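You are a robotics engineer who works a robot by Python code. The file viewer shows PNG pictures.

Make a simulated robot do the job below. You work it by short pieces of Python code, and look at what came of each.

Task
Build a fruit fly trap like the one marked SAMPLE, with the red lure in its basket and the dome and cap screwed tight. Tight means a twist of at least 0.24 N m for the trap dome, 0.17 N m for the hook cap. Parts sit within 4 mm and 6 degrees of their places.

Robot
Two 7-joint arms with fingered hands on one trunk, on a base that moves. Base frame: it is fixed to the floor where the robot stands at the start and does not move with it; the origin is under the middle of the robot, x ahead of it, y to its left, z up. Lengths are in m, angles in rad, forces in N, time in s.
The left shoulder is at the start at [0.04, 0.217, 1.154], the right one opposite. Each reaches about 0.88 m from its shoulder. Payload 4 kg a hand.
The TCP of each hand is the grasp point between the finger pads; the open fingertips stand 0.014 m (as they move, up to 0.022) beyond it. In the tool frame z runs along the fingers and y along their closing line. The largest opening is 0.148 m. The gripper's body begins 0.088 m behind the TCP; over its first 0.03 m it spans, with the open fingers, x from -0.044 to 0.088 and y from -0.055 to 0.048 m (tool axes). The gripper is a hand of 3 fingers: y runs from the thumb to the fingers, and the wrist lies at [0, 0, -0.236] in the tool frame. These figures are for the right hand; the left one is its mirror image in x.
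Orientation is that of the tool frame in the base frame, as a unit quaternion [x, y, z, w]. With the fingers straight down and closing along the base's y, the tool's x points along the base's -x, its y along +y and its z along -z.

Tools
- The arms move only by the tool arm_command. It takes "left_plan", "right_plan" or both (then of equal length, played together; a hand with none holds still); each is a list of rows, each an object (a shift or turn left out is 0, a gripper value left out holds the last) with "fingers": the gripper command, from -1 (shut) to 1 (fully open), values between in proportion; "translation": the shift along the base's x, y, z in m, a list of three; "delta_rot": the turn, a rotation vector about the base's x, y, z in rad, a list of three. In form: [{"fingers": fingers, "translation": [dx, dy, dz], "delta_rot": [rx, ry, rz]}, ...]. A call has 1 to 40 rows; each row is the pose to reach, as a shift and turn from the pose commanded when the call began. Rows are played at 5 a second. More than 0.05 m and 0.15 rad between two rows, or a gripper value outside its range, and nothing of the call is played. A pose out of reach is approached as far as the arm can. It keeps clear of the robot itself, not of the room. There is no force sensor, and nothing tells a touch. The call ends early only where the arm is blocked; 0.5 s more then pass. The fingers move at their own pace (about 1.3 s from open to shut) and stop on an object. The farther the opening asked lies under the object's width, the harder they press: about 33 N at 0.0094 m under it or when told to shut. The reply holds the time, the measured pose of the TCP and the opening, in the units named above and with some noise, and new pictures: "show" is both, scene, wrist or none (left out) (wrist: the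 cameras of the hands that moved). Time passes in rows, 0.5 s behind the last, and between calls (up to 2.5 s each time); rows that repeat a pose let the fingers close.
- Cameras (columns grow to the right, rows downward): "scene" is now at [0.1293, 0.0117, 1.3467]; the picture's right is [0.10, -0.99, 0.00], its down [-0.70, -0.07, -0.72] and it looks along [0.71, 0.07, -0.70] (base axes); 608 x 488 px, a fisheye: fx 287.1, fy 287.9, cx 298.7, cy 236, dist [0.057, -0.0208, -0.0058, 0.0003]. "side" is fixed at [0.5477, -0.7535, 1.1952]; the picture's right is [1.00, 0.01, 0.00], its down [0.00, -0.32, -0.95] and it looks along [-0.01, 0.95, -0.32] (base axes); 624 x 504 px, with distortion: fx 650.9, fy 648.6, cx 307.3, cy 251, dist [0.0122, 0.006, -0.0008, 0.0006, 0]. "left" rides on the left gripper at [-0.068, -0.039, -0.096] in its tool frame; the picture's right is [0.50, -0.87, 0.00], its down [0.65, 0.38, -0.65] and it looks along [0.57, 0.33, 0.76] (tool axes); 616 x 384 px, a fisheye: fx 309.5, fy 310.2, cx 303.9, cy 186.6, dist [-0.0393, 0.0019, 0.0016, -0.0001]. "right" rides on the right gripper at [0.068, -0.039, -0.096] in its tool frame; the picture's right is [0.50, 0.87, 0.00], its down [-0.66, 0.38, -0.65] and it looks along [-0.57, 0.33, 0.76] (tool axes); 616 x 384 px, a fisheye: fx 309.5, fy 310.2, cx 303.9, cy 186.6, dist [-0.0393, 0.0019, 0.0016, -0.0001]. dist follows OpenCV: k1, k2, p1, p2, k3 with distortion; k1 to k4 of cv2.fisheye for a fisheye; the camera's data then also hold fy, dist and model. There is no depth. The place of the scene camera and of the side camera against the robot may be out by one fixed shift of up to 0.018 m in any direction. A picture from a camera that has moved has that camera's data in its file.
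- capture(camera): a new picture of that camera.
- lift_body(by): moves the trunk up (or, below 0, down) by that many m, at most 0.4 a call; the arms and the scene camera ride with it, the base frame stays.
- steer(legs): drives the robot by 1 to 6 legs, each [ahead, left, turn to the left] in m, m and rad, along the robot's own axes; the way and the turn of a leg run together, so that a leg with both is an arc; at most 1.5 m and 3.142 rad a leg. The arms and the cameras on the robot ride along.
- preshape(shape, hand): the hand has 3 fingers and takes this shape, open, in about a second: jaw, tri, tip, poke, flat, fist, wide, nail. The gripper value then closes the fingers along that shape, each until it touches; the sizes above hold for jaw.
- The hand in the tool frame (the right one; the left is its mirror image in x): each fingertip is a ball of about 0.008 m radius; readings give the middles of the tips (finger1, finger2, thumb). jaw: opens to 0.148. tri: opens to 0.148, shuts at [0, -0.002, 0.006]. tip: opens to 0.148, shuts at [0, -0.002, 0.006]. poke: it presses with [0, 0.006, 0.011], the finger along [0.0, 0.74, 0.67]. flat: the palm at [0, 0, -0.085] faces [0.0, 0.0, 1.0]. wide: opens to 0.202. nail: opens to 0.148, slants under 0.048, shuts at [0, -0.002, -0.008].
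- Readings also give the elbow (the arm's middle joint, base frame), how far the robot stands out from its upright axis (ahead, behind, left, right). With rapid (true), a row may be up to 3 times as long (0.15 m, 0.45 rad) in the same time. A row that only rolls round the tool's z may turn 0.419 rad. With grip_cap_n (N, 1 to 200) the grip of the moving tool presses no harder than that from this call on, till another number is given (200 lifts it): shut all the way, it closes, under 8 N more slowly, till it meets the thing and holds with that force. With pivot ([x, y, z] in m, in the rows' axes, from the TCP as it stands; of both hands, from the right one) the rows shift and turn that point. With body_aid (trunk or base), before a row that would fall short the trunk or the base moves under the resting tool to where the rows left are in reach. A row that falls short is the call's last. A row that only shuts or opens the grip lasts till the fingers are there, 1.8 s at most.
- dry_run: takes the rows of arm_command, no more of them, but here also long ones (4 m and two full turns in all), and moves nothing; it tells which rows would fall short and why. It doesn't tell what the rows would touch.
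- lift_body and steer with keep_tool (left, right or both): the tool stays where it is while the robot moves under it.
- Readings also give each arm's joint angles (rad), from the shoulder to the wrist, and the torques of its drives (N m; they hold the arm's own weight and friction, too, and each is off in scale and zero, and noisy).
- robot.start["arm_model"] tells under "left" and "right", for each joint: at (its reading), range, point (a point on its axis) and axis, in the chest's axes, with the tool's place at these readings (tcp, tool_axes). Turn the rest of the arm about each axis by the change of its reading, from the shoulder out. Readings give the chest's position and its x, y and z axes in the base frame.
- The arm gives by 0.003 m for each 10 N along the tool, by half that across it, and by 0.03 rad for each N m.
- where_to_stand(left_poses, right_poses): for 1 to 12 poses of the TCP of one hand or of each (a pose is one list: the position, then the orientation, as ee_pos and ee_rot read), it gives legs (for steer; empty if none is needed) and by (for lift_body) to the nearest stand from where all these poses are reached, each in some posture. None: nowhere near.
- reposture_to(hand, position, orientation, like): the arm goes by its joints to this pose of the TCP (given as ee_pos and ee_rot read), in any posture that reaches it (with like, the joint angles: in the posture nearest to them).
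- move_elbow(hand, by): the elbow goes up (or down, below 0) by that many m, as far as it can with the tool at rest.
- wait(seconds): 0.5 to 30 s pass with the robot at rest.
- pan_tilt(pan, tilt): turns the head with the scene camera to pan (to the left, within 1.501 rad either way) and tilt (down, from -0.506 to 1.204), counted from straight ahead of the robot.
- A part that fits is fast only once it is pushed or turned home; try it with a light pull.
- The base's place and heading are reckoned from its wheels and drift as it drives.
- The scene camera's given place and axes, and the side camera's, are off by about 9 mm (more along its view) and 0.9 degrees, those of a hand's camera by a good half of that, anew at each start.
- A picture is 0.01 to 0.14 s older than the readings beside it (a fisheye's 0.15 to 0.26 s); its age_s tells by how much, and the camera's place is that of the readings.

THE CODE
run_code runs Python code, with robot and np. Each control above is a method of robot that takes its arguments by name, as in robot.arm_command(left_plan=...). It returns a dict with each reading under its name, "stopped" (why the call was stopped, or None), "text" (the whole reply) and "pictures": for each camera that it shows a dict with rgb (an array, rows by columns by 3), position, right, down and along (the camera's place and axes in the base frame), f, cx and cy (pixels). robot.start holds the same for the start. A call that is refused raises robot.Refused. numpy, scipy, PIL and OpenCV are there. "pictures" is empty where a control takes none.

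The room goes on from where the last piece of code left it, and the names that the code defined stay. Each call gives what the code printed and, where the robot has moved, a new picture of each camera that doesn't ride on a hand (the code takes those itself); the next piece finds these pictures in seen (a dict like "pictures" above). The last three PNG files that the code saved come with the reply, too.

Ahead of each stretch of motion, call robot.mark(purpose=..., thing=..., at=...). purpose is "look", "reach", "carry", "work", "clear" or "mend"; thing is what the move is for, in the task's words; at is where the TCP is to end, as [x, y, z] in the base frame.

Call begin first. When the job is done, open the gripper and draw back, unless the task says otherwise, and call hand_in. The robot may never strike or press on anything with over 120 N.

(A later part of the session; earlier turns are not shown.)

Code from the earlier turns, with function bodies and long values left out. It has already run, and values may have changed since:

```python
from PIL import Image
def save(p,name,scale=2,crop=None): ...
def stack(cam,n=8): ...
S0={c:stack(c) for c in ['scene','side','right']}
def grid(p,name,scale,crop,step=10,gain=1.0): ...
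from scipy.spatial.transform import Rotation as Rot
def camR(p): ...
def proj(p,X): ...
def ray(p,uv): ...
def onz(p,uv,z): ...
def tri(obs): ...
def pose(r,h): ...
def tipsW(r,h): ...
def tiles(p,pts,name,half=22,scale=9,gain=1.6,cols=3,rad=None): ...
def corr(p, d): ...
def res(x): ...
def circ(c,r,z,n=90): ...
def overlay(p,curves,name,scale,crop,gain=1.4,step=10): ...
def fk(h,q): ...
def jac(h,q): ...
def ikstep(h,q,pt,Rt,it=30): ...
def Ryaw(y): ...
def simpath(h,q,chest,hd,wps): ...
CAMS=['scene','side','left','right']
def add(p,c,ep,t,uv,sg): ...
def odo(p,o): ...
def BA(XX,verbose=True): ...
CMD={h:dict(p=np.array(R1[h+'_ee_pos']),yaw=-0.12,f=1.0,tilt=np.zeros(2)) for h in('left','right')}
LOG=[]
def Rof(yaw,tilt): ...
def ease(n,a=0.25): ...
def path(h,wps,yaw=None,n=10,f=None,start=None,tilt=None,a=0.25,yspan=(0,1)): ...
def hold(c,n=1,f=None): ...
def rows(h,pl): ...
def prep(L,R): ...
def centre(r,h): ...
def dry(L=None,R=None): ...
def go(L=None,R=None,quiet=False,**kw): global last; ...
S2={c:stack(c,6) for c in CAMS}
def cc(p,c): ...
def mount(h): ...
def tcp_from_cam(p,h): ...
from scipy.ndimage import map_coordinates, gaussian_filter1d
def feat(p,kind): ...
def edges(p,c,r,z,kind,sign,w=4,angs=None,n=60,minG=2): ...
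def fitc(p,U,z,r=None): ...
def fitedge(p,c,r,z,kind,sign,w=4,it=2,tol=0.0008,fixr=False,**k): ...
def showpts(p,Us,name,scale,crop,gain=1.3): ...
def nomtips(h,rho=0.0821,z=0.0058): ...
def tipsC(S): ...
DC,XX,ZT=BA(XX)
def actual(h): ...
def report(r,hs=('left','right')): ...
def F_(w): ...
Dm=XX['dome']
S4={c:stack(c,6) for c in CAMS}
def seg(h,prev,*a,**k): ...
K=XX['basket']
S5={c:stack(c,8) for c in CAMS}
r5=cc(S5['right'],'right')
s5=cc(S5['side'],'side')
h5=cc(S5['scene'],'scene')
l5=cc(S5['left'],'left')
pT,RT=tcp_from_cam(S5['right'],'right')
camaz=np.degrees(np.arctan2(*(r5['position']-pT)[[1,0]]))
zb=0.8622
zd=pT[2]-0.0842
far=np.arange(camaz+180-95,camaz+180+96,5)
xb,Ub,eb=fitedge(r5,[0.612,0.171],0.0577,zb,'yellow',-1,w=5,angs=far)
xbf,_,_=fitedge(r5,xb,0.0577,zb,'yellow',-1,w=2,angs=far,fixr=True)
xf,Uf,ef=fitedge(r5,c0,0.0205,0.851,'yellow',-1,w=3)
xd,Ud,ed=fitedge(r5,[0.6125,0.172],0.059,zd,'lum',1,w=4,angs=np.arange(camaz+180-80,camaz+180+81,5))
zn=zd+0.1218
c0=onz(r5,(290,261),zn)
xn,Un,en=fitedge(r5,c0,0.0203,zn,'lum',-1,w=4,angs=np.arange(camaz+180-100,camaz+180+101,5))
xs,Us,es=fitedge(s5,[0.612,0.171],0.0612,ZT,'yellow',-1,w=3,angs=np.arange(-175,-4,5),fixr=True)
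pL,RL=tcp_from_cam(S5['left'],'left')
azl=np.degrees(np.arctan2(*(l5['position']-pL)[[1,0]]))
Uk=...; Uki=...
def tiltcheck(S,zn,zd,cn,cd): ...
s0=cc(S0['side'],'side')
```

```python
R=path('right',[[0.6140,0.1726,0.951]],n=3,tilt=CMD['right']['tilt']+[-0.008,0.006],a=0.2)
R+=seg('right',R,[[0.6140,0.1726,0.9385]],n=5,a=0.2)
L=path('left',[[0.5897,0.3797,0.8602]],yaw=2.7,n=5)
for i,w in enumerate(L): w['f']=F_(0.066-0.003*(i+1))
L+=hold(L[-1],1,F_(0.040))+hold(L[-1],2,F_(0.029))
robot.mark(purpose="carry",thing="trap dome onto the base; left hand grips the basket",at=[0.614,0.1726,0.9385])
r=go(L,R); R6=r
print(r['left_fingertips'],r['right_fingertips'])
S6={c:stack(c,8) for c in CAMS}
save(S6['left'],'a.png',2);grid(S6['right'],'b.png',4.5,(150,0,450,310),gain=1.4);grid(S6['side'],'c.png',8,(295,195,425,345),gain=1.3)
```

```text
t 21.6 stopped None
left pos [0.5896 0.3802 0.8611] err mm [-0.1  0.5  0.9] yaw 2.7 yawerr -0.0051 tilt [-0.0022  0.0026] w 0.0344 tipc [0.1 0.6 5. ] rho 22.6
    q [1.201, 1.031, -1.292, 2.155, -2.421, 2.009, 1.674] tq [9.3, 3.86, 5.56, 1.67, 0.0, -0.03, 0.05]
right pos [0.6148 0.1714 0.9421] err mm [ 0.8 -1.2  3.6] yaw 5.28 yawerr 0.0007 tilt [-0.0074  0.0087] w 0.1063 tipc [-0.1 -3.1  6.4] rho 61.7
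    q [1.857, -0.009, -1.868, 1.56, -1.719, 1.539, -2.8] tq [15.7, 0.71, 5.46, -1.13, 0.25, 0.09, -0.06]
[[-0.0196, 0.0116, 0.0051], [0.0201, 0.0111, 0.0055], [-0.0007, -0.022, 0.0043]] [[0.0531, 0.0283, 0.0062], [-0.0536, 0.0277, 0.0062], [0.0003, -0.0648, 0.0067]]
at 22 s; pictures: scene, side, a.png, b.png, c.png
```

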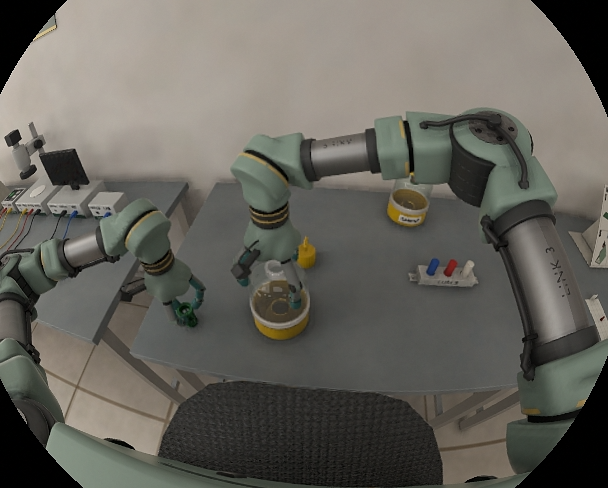

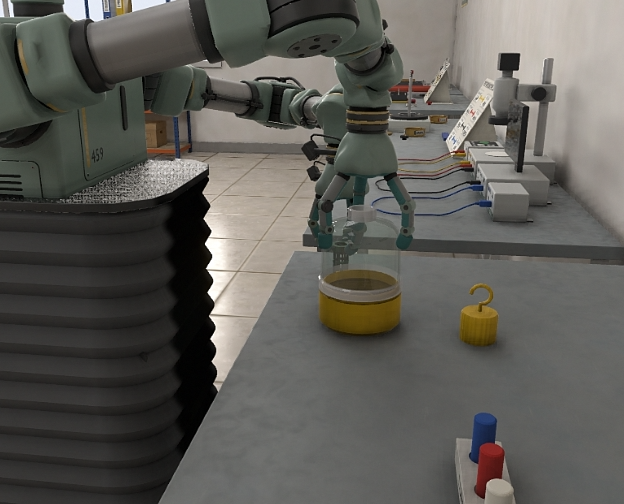

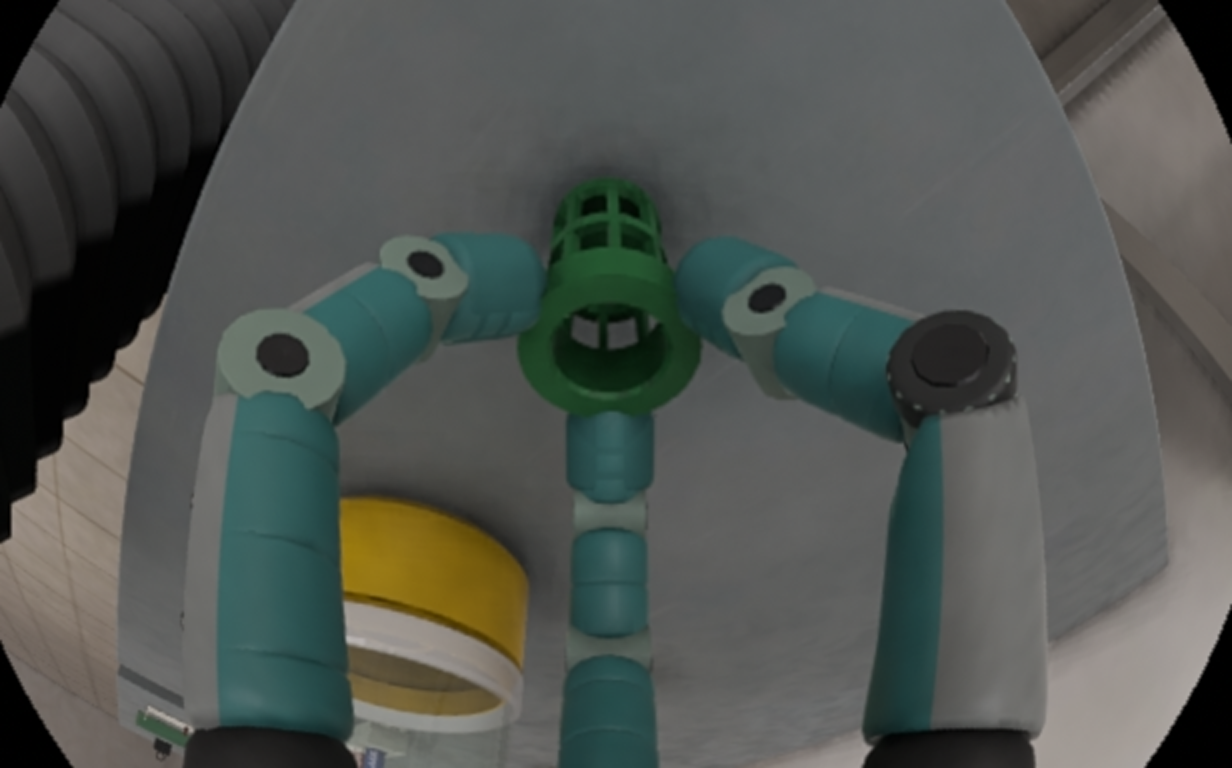

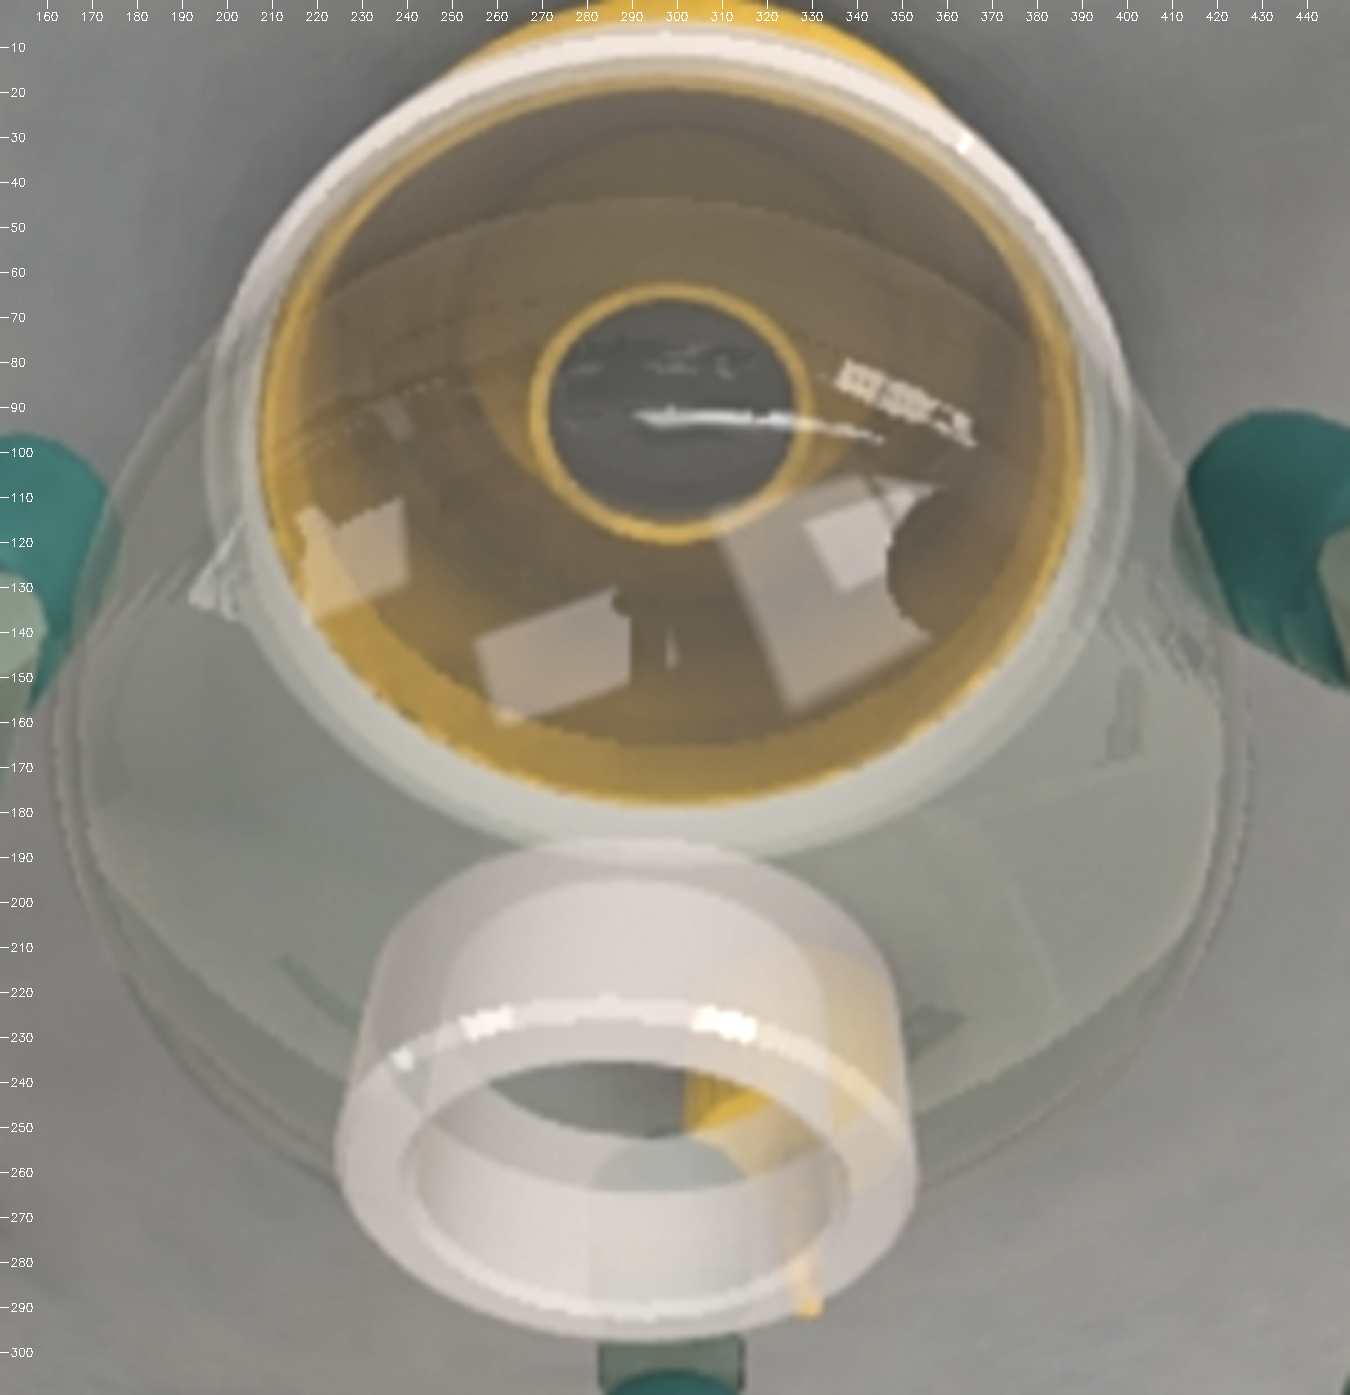

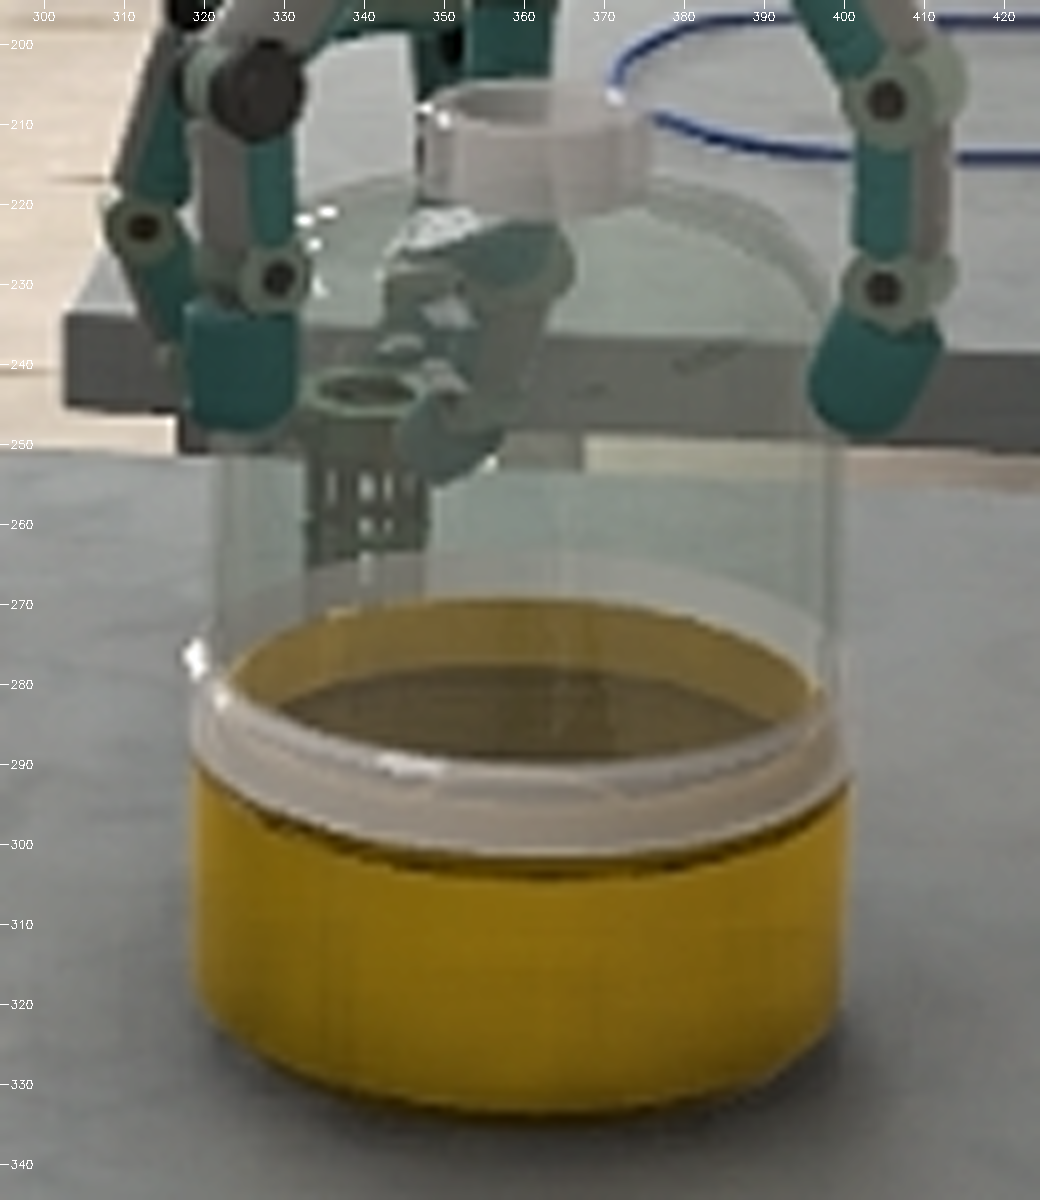

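```python
def screw(h,ang,dz,n,off,start=None,dz0=0.0,a=0.12):
    c=start or CMD[h]; R0=Rof(c['yaw'],c['tilt']); ax=c['p']+R0.apply([off[0],off[1],0]); s=ease(n,a); out=[]
    for i in range(n):
        Rz=Rot.from_rotvec([0,0,-ang*s[i]])
        p=ax+Rz.apply(c['p']-ax)+[0,0,dz*s[i]+dz0*min(1,(i+1)/2)]
        out.append(dict(p=p,yaw=c['yaw']-ang*s[i],f=c['f'],tilt=Rz.apply([*c['tilt'],0])[:2]))
    return out
OFFD=(0.0002,-0.003)
R=screw('right',3.6,-0.0025,28,OFFD,dz0=-0.003)
dry(None,R)
robot.mark(purpose="work",thing="screw the trap dome onto the base",at=list(R[-1]['p']))
r=go(None,R); R7=r
print(r['right_fingertips'])
S7={c:stack(c,8) for c in CAMS}
def pair(A,Bb,c,crop,scale,name,gain=1.4): Image.fromarray(np.hstack([grid(A[c],None,scale,crop,gain=gain),grid(Bb[c],None,scale,crop,gain=gain)])).save(name)
pair(S6,S7,'left',(160,235,280,375),6,'a.png');grid(S7['right'],'b.png',4.5,(150,0,450,310),gain=1.4);pair(S6,S7,'side',(305,195,415,345),7,'c.png')
```

```text
right hand would fall short: row 24, 25, 26, 27, 28 (row 24: joint 7 at its end (1 is at the shoulder); short by 0.001 m and 2.775 rad; another posture of the arm reaches the last pose; with body_aid the robot looks for a place from which the rows are in reach)
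right fingertips at the last pose, as now bent (base frame): [[0.586, 0.116, 0.927], [0.575, 0.221, 0.928], [0.672, 0.178, 0.927]]
t 27.6 stopped None
right pos [0.609  0.1713 0.9362] err mm [0.6 0.3 3.2] yaw 1.68 yawerr 0.0038 tilt [ 0.0069 -0.0032] w 0.1058 tipc [-0.1 -2.7  6. ] rho 61.6
    q [1.688, 0.04, -1.656, 1.606, -2.016, 1.782, 0.768] tq [14.96, 0.69, 4.73, -0.23, -0.32, -0.37, 0.02]
[[0.0531, 0.0283, 0.0062], [-0.0536, 0.0277, 0.0062], [0.0002, -0.0643, 0.0057]]
at 28 s; pictures: scene, side, a.png, b.png, c.png
```

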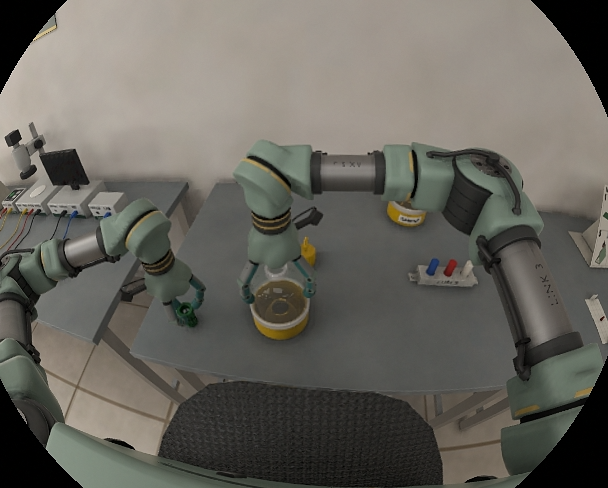

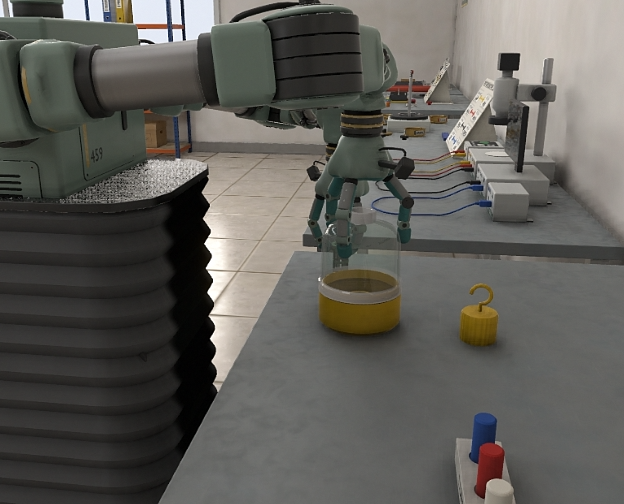

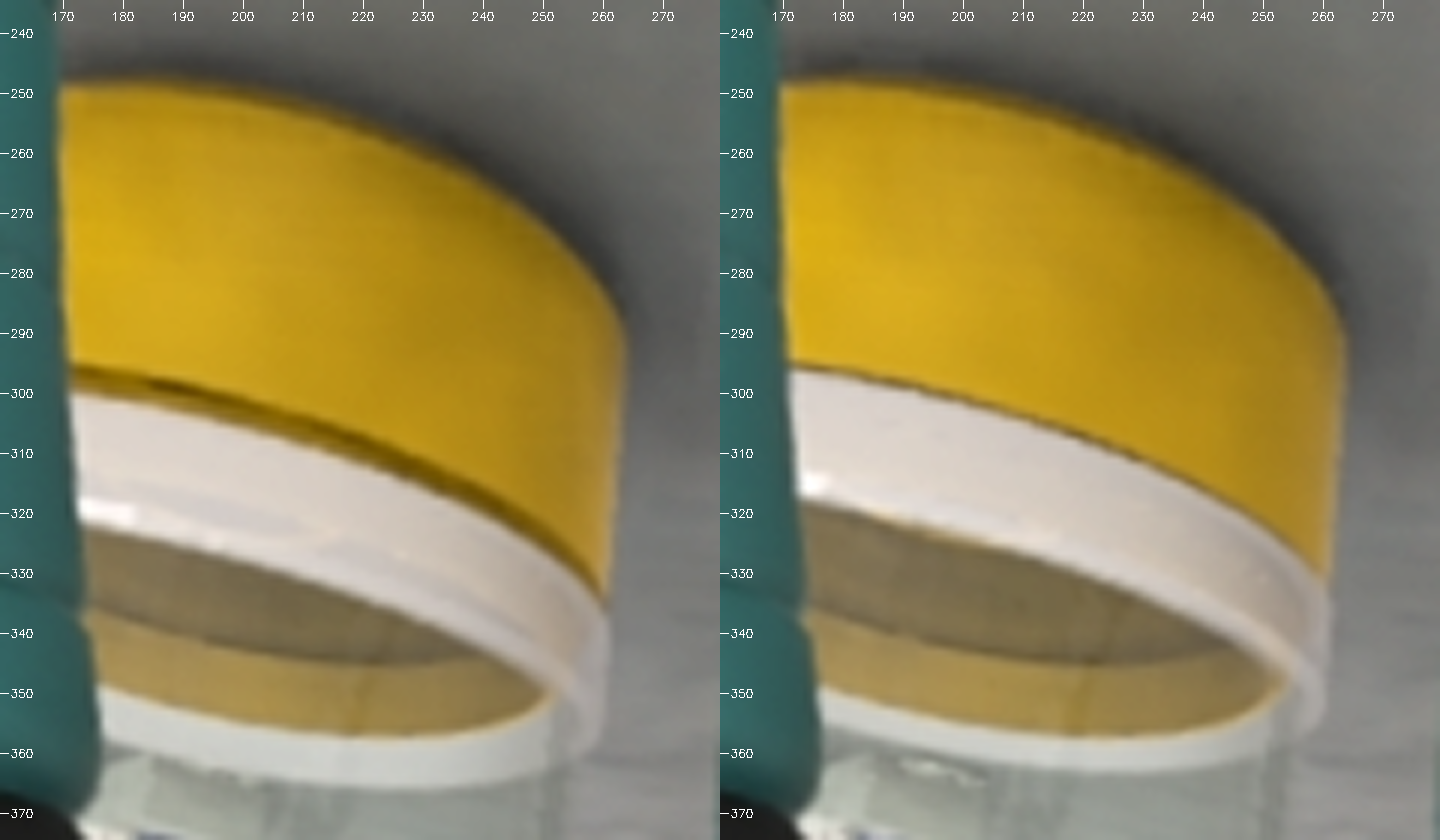

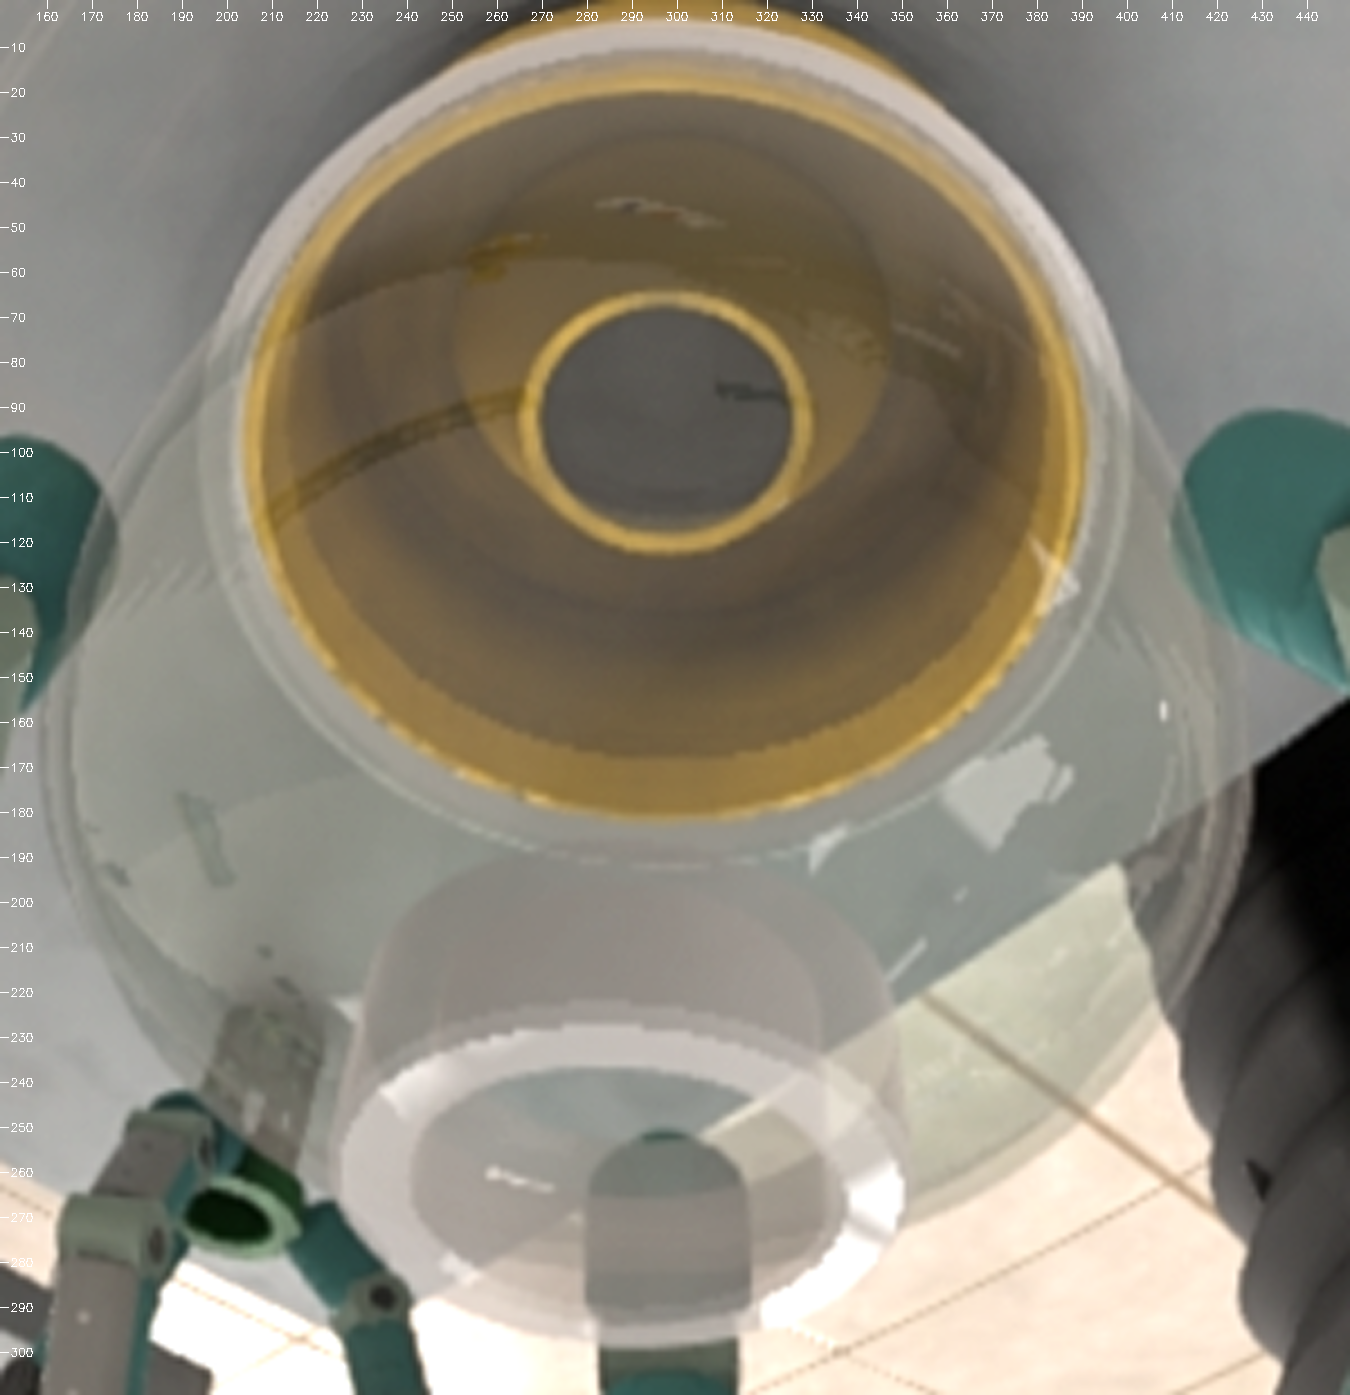

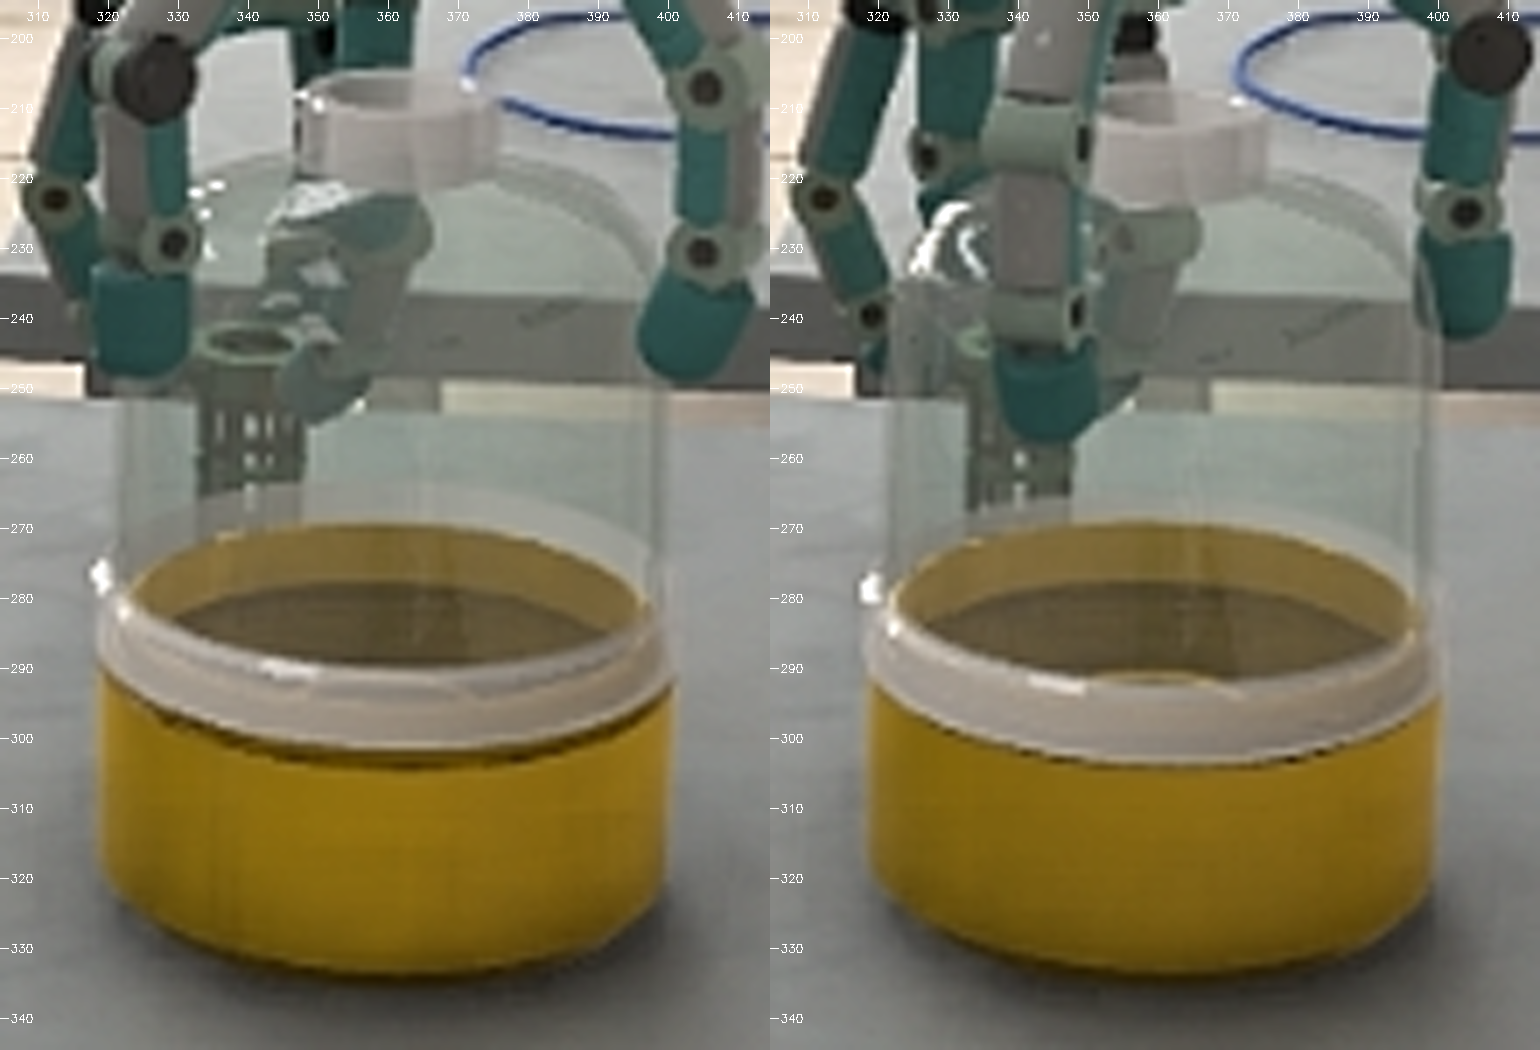

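```python
def prof(p,x0,x1,y0,y1,kind): return feat(p,kind)[y0:y1,x0:x1].mean(1)
def cen(v,y0,thr=0.3):
    w=np.clip(v-v.min()-thr*(v.max()-v.min()),0,None); return y0+(w*np.arange(len(v))).sum()/w.sum()
def edge1(v,y0,sign):
    vv=np.interp(np.arange(0,len(v)-1,0.02),np.arange(len(v)),v); g=sign*gaussian_filter1d(vv,35,order=1); return y0+0.02*np.argmax(g)
for n_,S in (('5',S5),('6',S6),('7',S7)):
    v=prof(S['side'],362,370,90,145,'yellow'); pz=tcp_from_cam(S['right'],'right')[0]
    pk=[i for i in range(2,len(v)-2) if v[i]==v[max(0,i-4):i+5].max() and v[i]>25]
    print(n_,pz.round(4),[round(cen(v[i-3:i+4],90+i-3),2) for i in pk],S['scene']['position'])
print('mm/px',1000*np.linalg.norm(np.array([0.612,0.171,1.12])-s5['position'])/648.6)
for S in (S6,S7): print(edge1(prof(S['side'],355,367,297,310,'lum'),297,-1))
for r,c in LOG: print(r['time'],r['right_joint angles'],r['right_joint torques'],r['chest position'],r['chest axes'][2])
```

```text
5 [0.615  0.1732 0.9592] [np.float64(99.46), np.float64(109.06)] [0.2895 0.1431 1.3468]
6 [0.6148 0.1714 0.9421] [np.float64(112.6), np.float64(122.22)] [0.2893 0.1431 1.3469]
7 [0.609  0.1713 0.9362] [np.float64(116.25), np.float64(125.97)] [0.2884 0.1429 1.3471]
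mm/px 1.4186656349450757
301.6
303.56
6.6 [1.778, 0.663, -1.682, 2.075, -1.997, 1.82, 0.279] [16.69, -0.11, 6.83, -0.07, -0.01, 0.01, -0.04] [0.1651, 0.1447, 1.1544] [0.0049, -0.0005, 1.0]
10.1 [1.672, 0.653, -1.815, 2.077, -2.087, 1.639, -0.173] [14.2, -0.76, 6.29, -0.01, -0.07, -0.21, -0.06] [0.1649, 0.1446, 1.1544] [0.0047, -0.0006, 1.0]
13.6 [1.967, 0.621, -1.906, 2.047, -1.801, 1.602, -1.984] [16.14, -1.97, 6.39, -1.57, 0.06, 0.0, -0.16] [0.1634, 0.1453, 1.1529] [0.0043, -0.0009, 1.0]
19.4 [1.885, -0.002, -1.848, 1.562, -1.705, 1.557, -2.812] [18.41, 2.62, 6.38, -2.31, -0.01, -0.07, -0.08] [0.1652, 0.1478, 1.1537] [0.0046, 0.0012, 1.0]
21.6 [1.857, -0.009, -1.868, 1.56, -1.719, 1.539, -2.8] [15.7, 0.71, 5.46, -1.13, 0.25, 0.09, -0.06] [0.1651, 0.1478, 1.1537] [0.0045, 0.0012, 1.0]
27.6 [1.688, 0.04, -1.656, 1.606, -2.016, 1.782, 0.768] [14.96, 0.69, 4.73, -0.23, -0.32, -0.37, 0.02] [0.1634, 0.1476, 1.154] [0.0038, 0.0011, 1.0]
at 28 s; pictures: none, as the robot has not moved
```

```python
Image.fromarray(np.hstack([grid(S['side'],None,5.5,(315,85,410,270),gain=1.5) for S in (S5,S6,S7)])).save('a.png')
for n_,S in (('5',S5),('6',S6),('7',S7)):
    p=cc(S['right'],'right'); pT,RT=tcp_from_cam(S['right'],'right'); az=np.degrees(np.arctan2(*(p['position']-pT)[[1,0]]))
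    c0=onz(p,(297.5,{'5':81,'6':91.5,'7':93.5}[n_]),0.857)
    xf,Uf,ef=fitedge(p,c0,0.0203,0.857,'yellow',-1,w=3)
    xb_,Ub,eb=fitedge(p,[0.6115,0.171],0.058,zb,'yellow',-1,w=5,angs=np.arange(az+180-100,az+180+101,5))
    xn_,Un,en=fitedge(p,onz(p,(289,262),pT[2]+0.0376),0.0205,pT[2]+0.0376,'lum',-1,w=4,angs=np.arange(az+180-100,az+180+101,5))
    print(n_,'funnel',xf.round(5),'rim',xb_.round(5),'neck',xn_.round(5),pT.round(4))
```

```text
5 funnel [0.60515 0.17424 0.0202 ] rim [0.61038 0.17127 0.05865] neck [0.61194 0.17057 0.02067] [0.615  0.1732 0.9592]
6 funnel [0.60568 0.17269 0.02004] rim [0.61177 0.1691  0.05834] neck [0.61196 0.16851 0.02088] [0.6148 0.1714 0.9421]
7 funnel [0.61713 0.16591 0.01985] rim [0.61323 0.17206 0.05788] neck [0.61256 0.17417 0.0206 ] [0.609  0.1713 0.9362]
at 28 s; pictures: a.png
```

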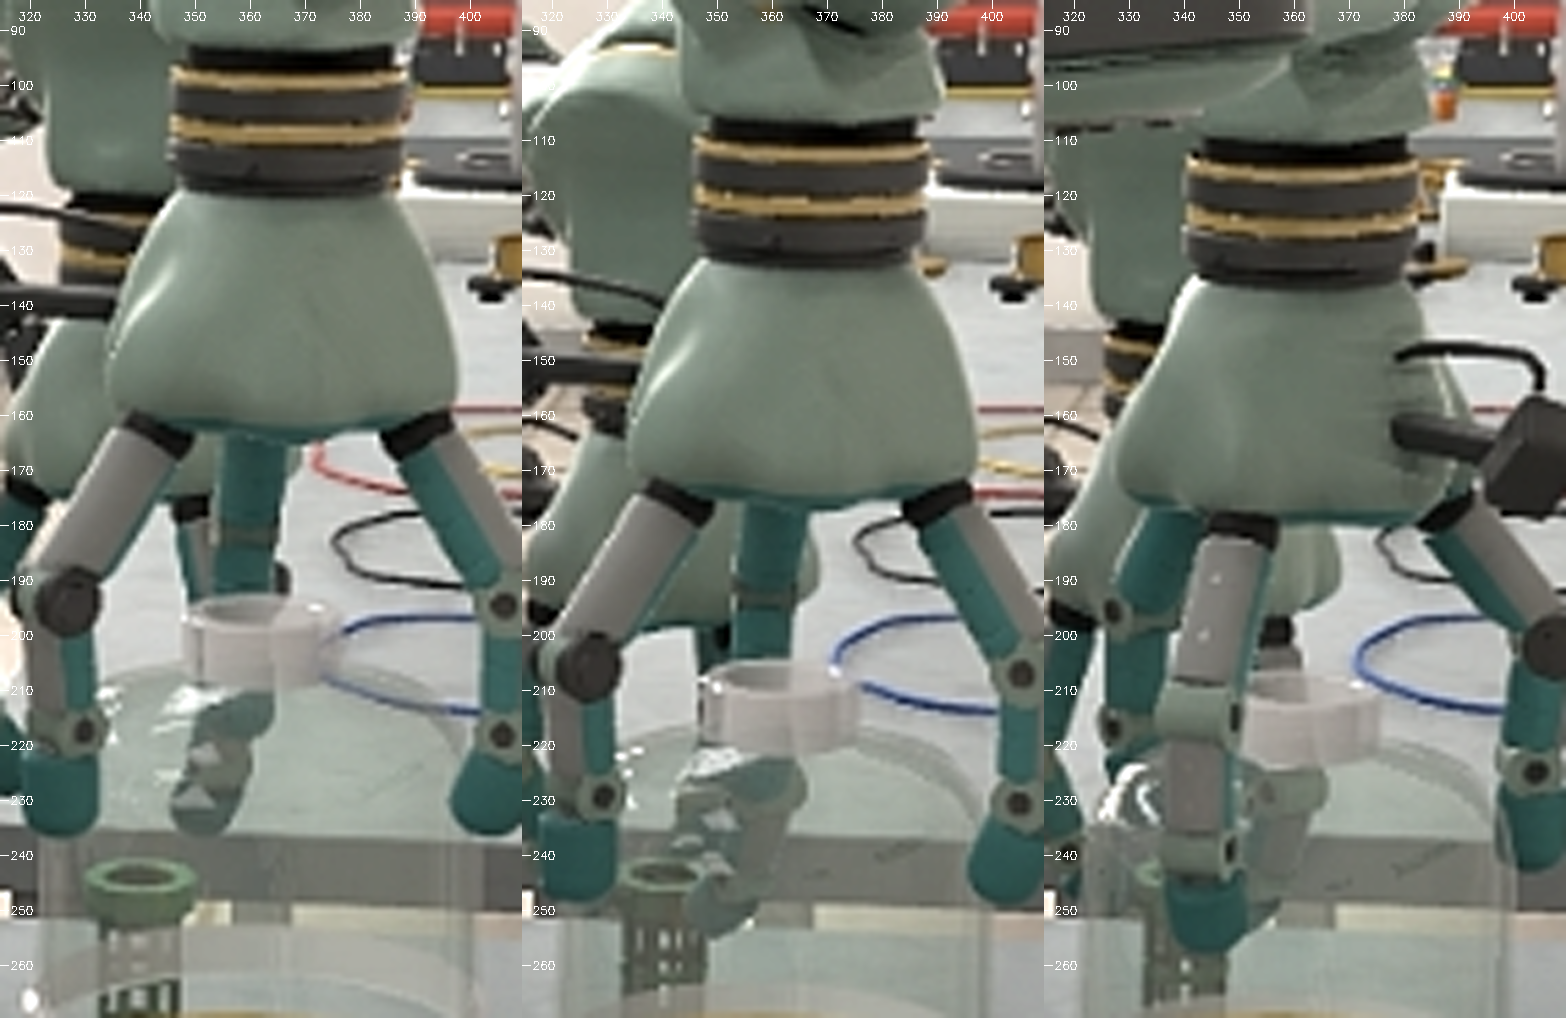

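```python
R=screw('right',1.25,-0.0008,11,OFFD,dz0=-0.006,a=0.2)
robot.mark(purpose="work",thing="screw the trap dome tight",at=list(R[-1]['p']))
r=go(None,R); R8=r
print(r['right_fingertips'])
S8={c:stack(c,8) for c in CAMS}
pair(S7,S8,'left',(160,235,280,375),6,'a.png');grid(S8['right'],'b.png',4.5,(150,0,450,310),gain=1.4);pair(S7,S8,'side',(305,90,415,345),5.5,'c.png')
def flex(S,c=(0.6118,0.171)):
    p=cc(S['right'],'right'); pT,RT=tcp_from_cam(S['right'],'right'); az=np.degrees(np.arctan2(*(p['position']-pT)[[1,0]]))
    xb_,Ub,eb=fitedge(p,c,0.058,zb,'yellow',-1,w=7,it=3,angs=np.arange(az+180-100,az+180+101,5))
    hgt=p['position'][2]-zb; print('rim',xb_.round(5),'flex mm',round((0.05865/xb_[2]-1)*hgt*1000,1))
flex(S8)
print(edge1(prof(S8['side'],355,367,297,310,'lum'),297,-1))
```

```text
t 30.2 stopped None
right pos [0.6109 0.1746 0.9361] err mm [0.6 0.7 9.9] yaw 0.43 yawerr 0.0079 tilt [ 0.0012 -0.0088] w 0.1054 tipc [ 0.9 -3.2  6. ] rho 61.9
    q [1.588, 0.026, -1.531, 1.587, -2.21, 1.965, 1.927] tq [11.77, -0.36, 2.48, 0.29, -0.12, 0.05, 0.24]
[[0.0545, 0.0277, 0.0061], [-0.0518, 0.0293, 0.006], [-0.0004, -0.0651, 0.0058]]
rim [0.61327 0.17154 0.05868] flex mm -0.1
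304.42
at 30 s; pictures: scene, side, a.png, b.png, c.png
```

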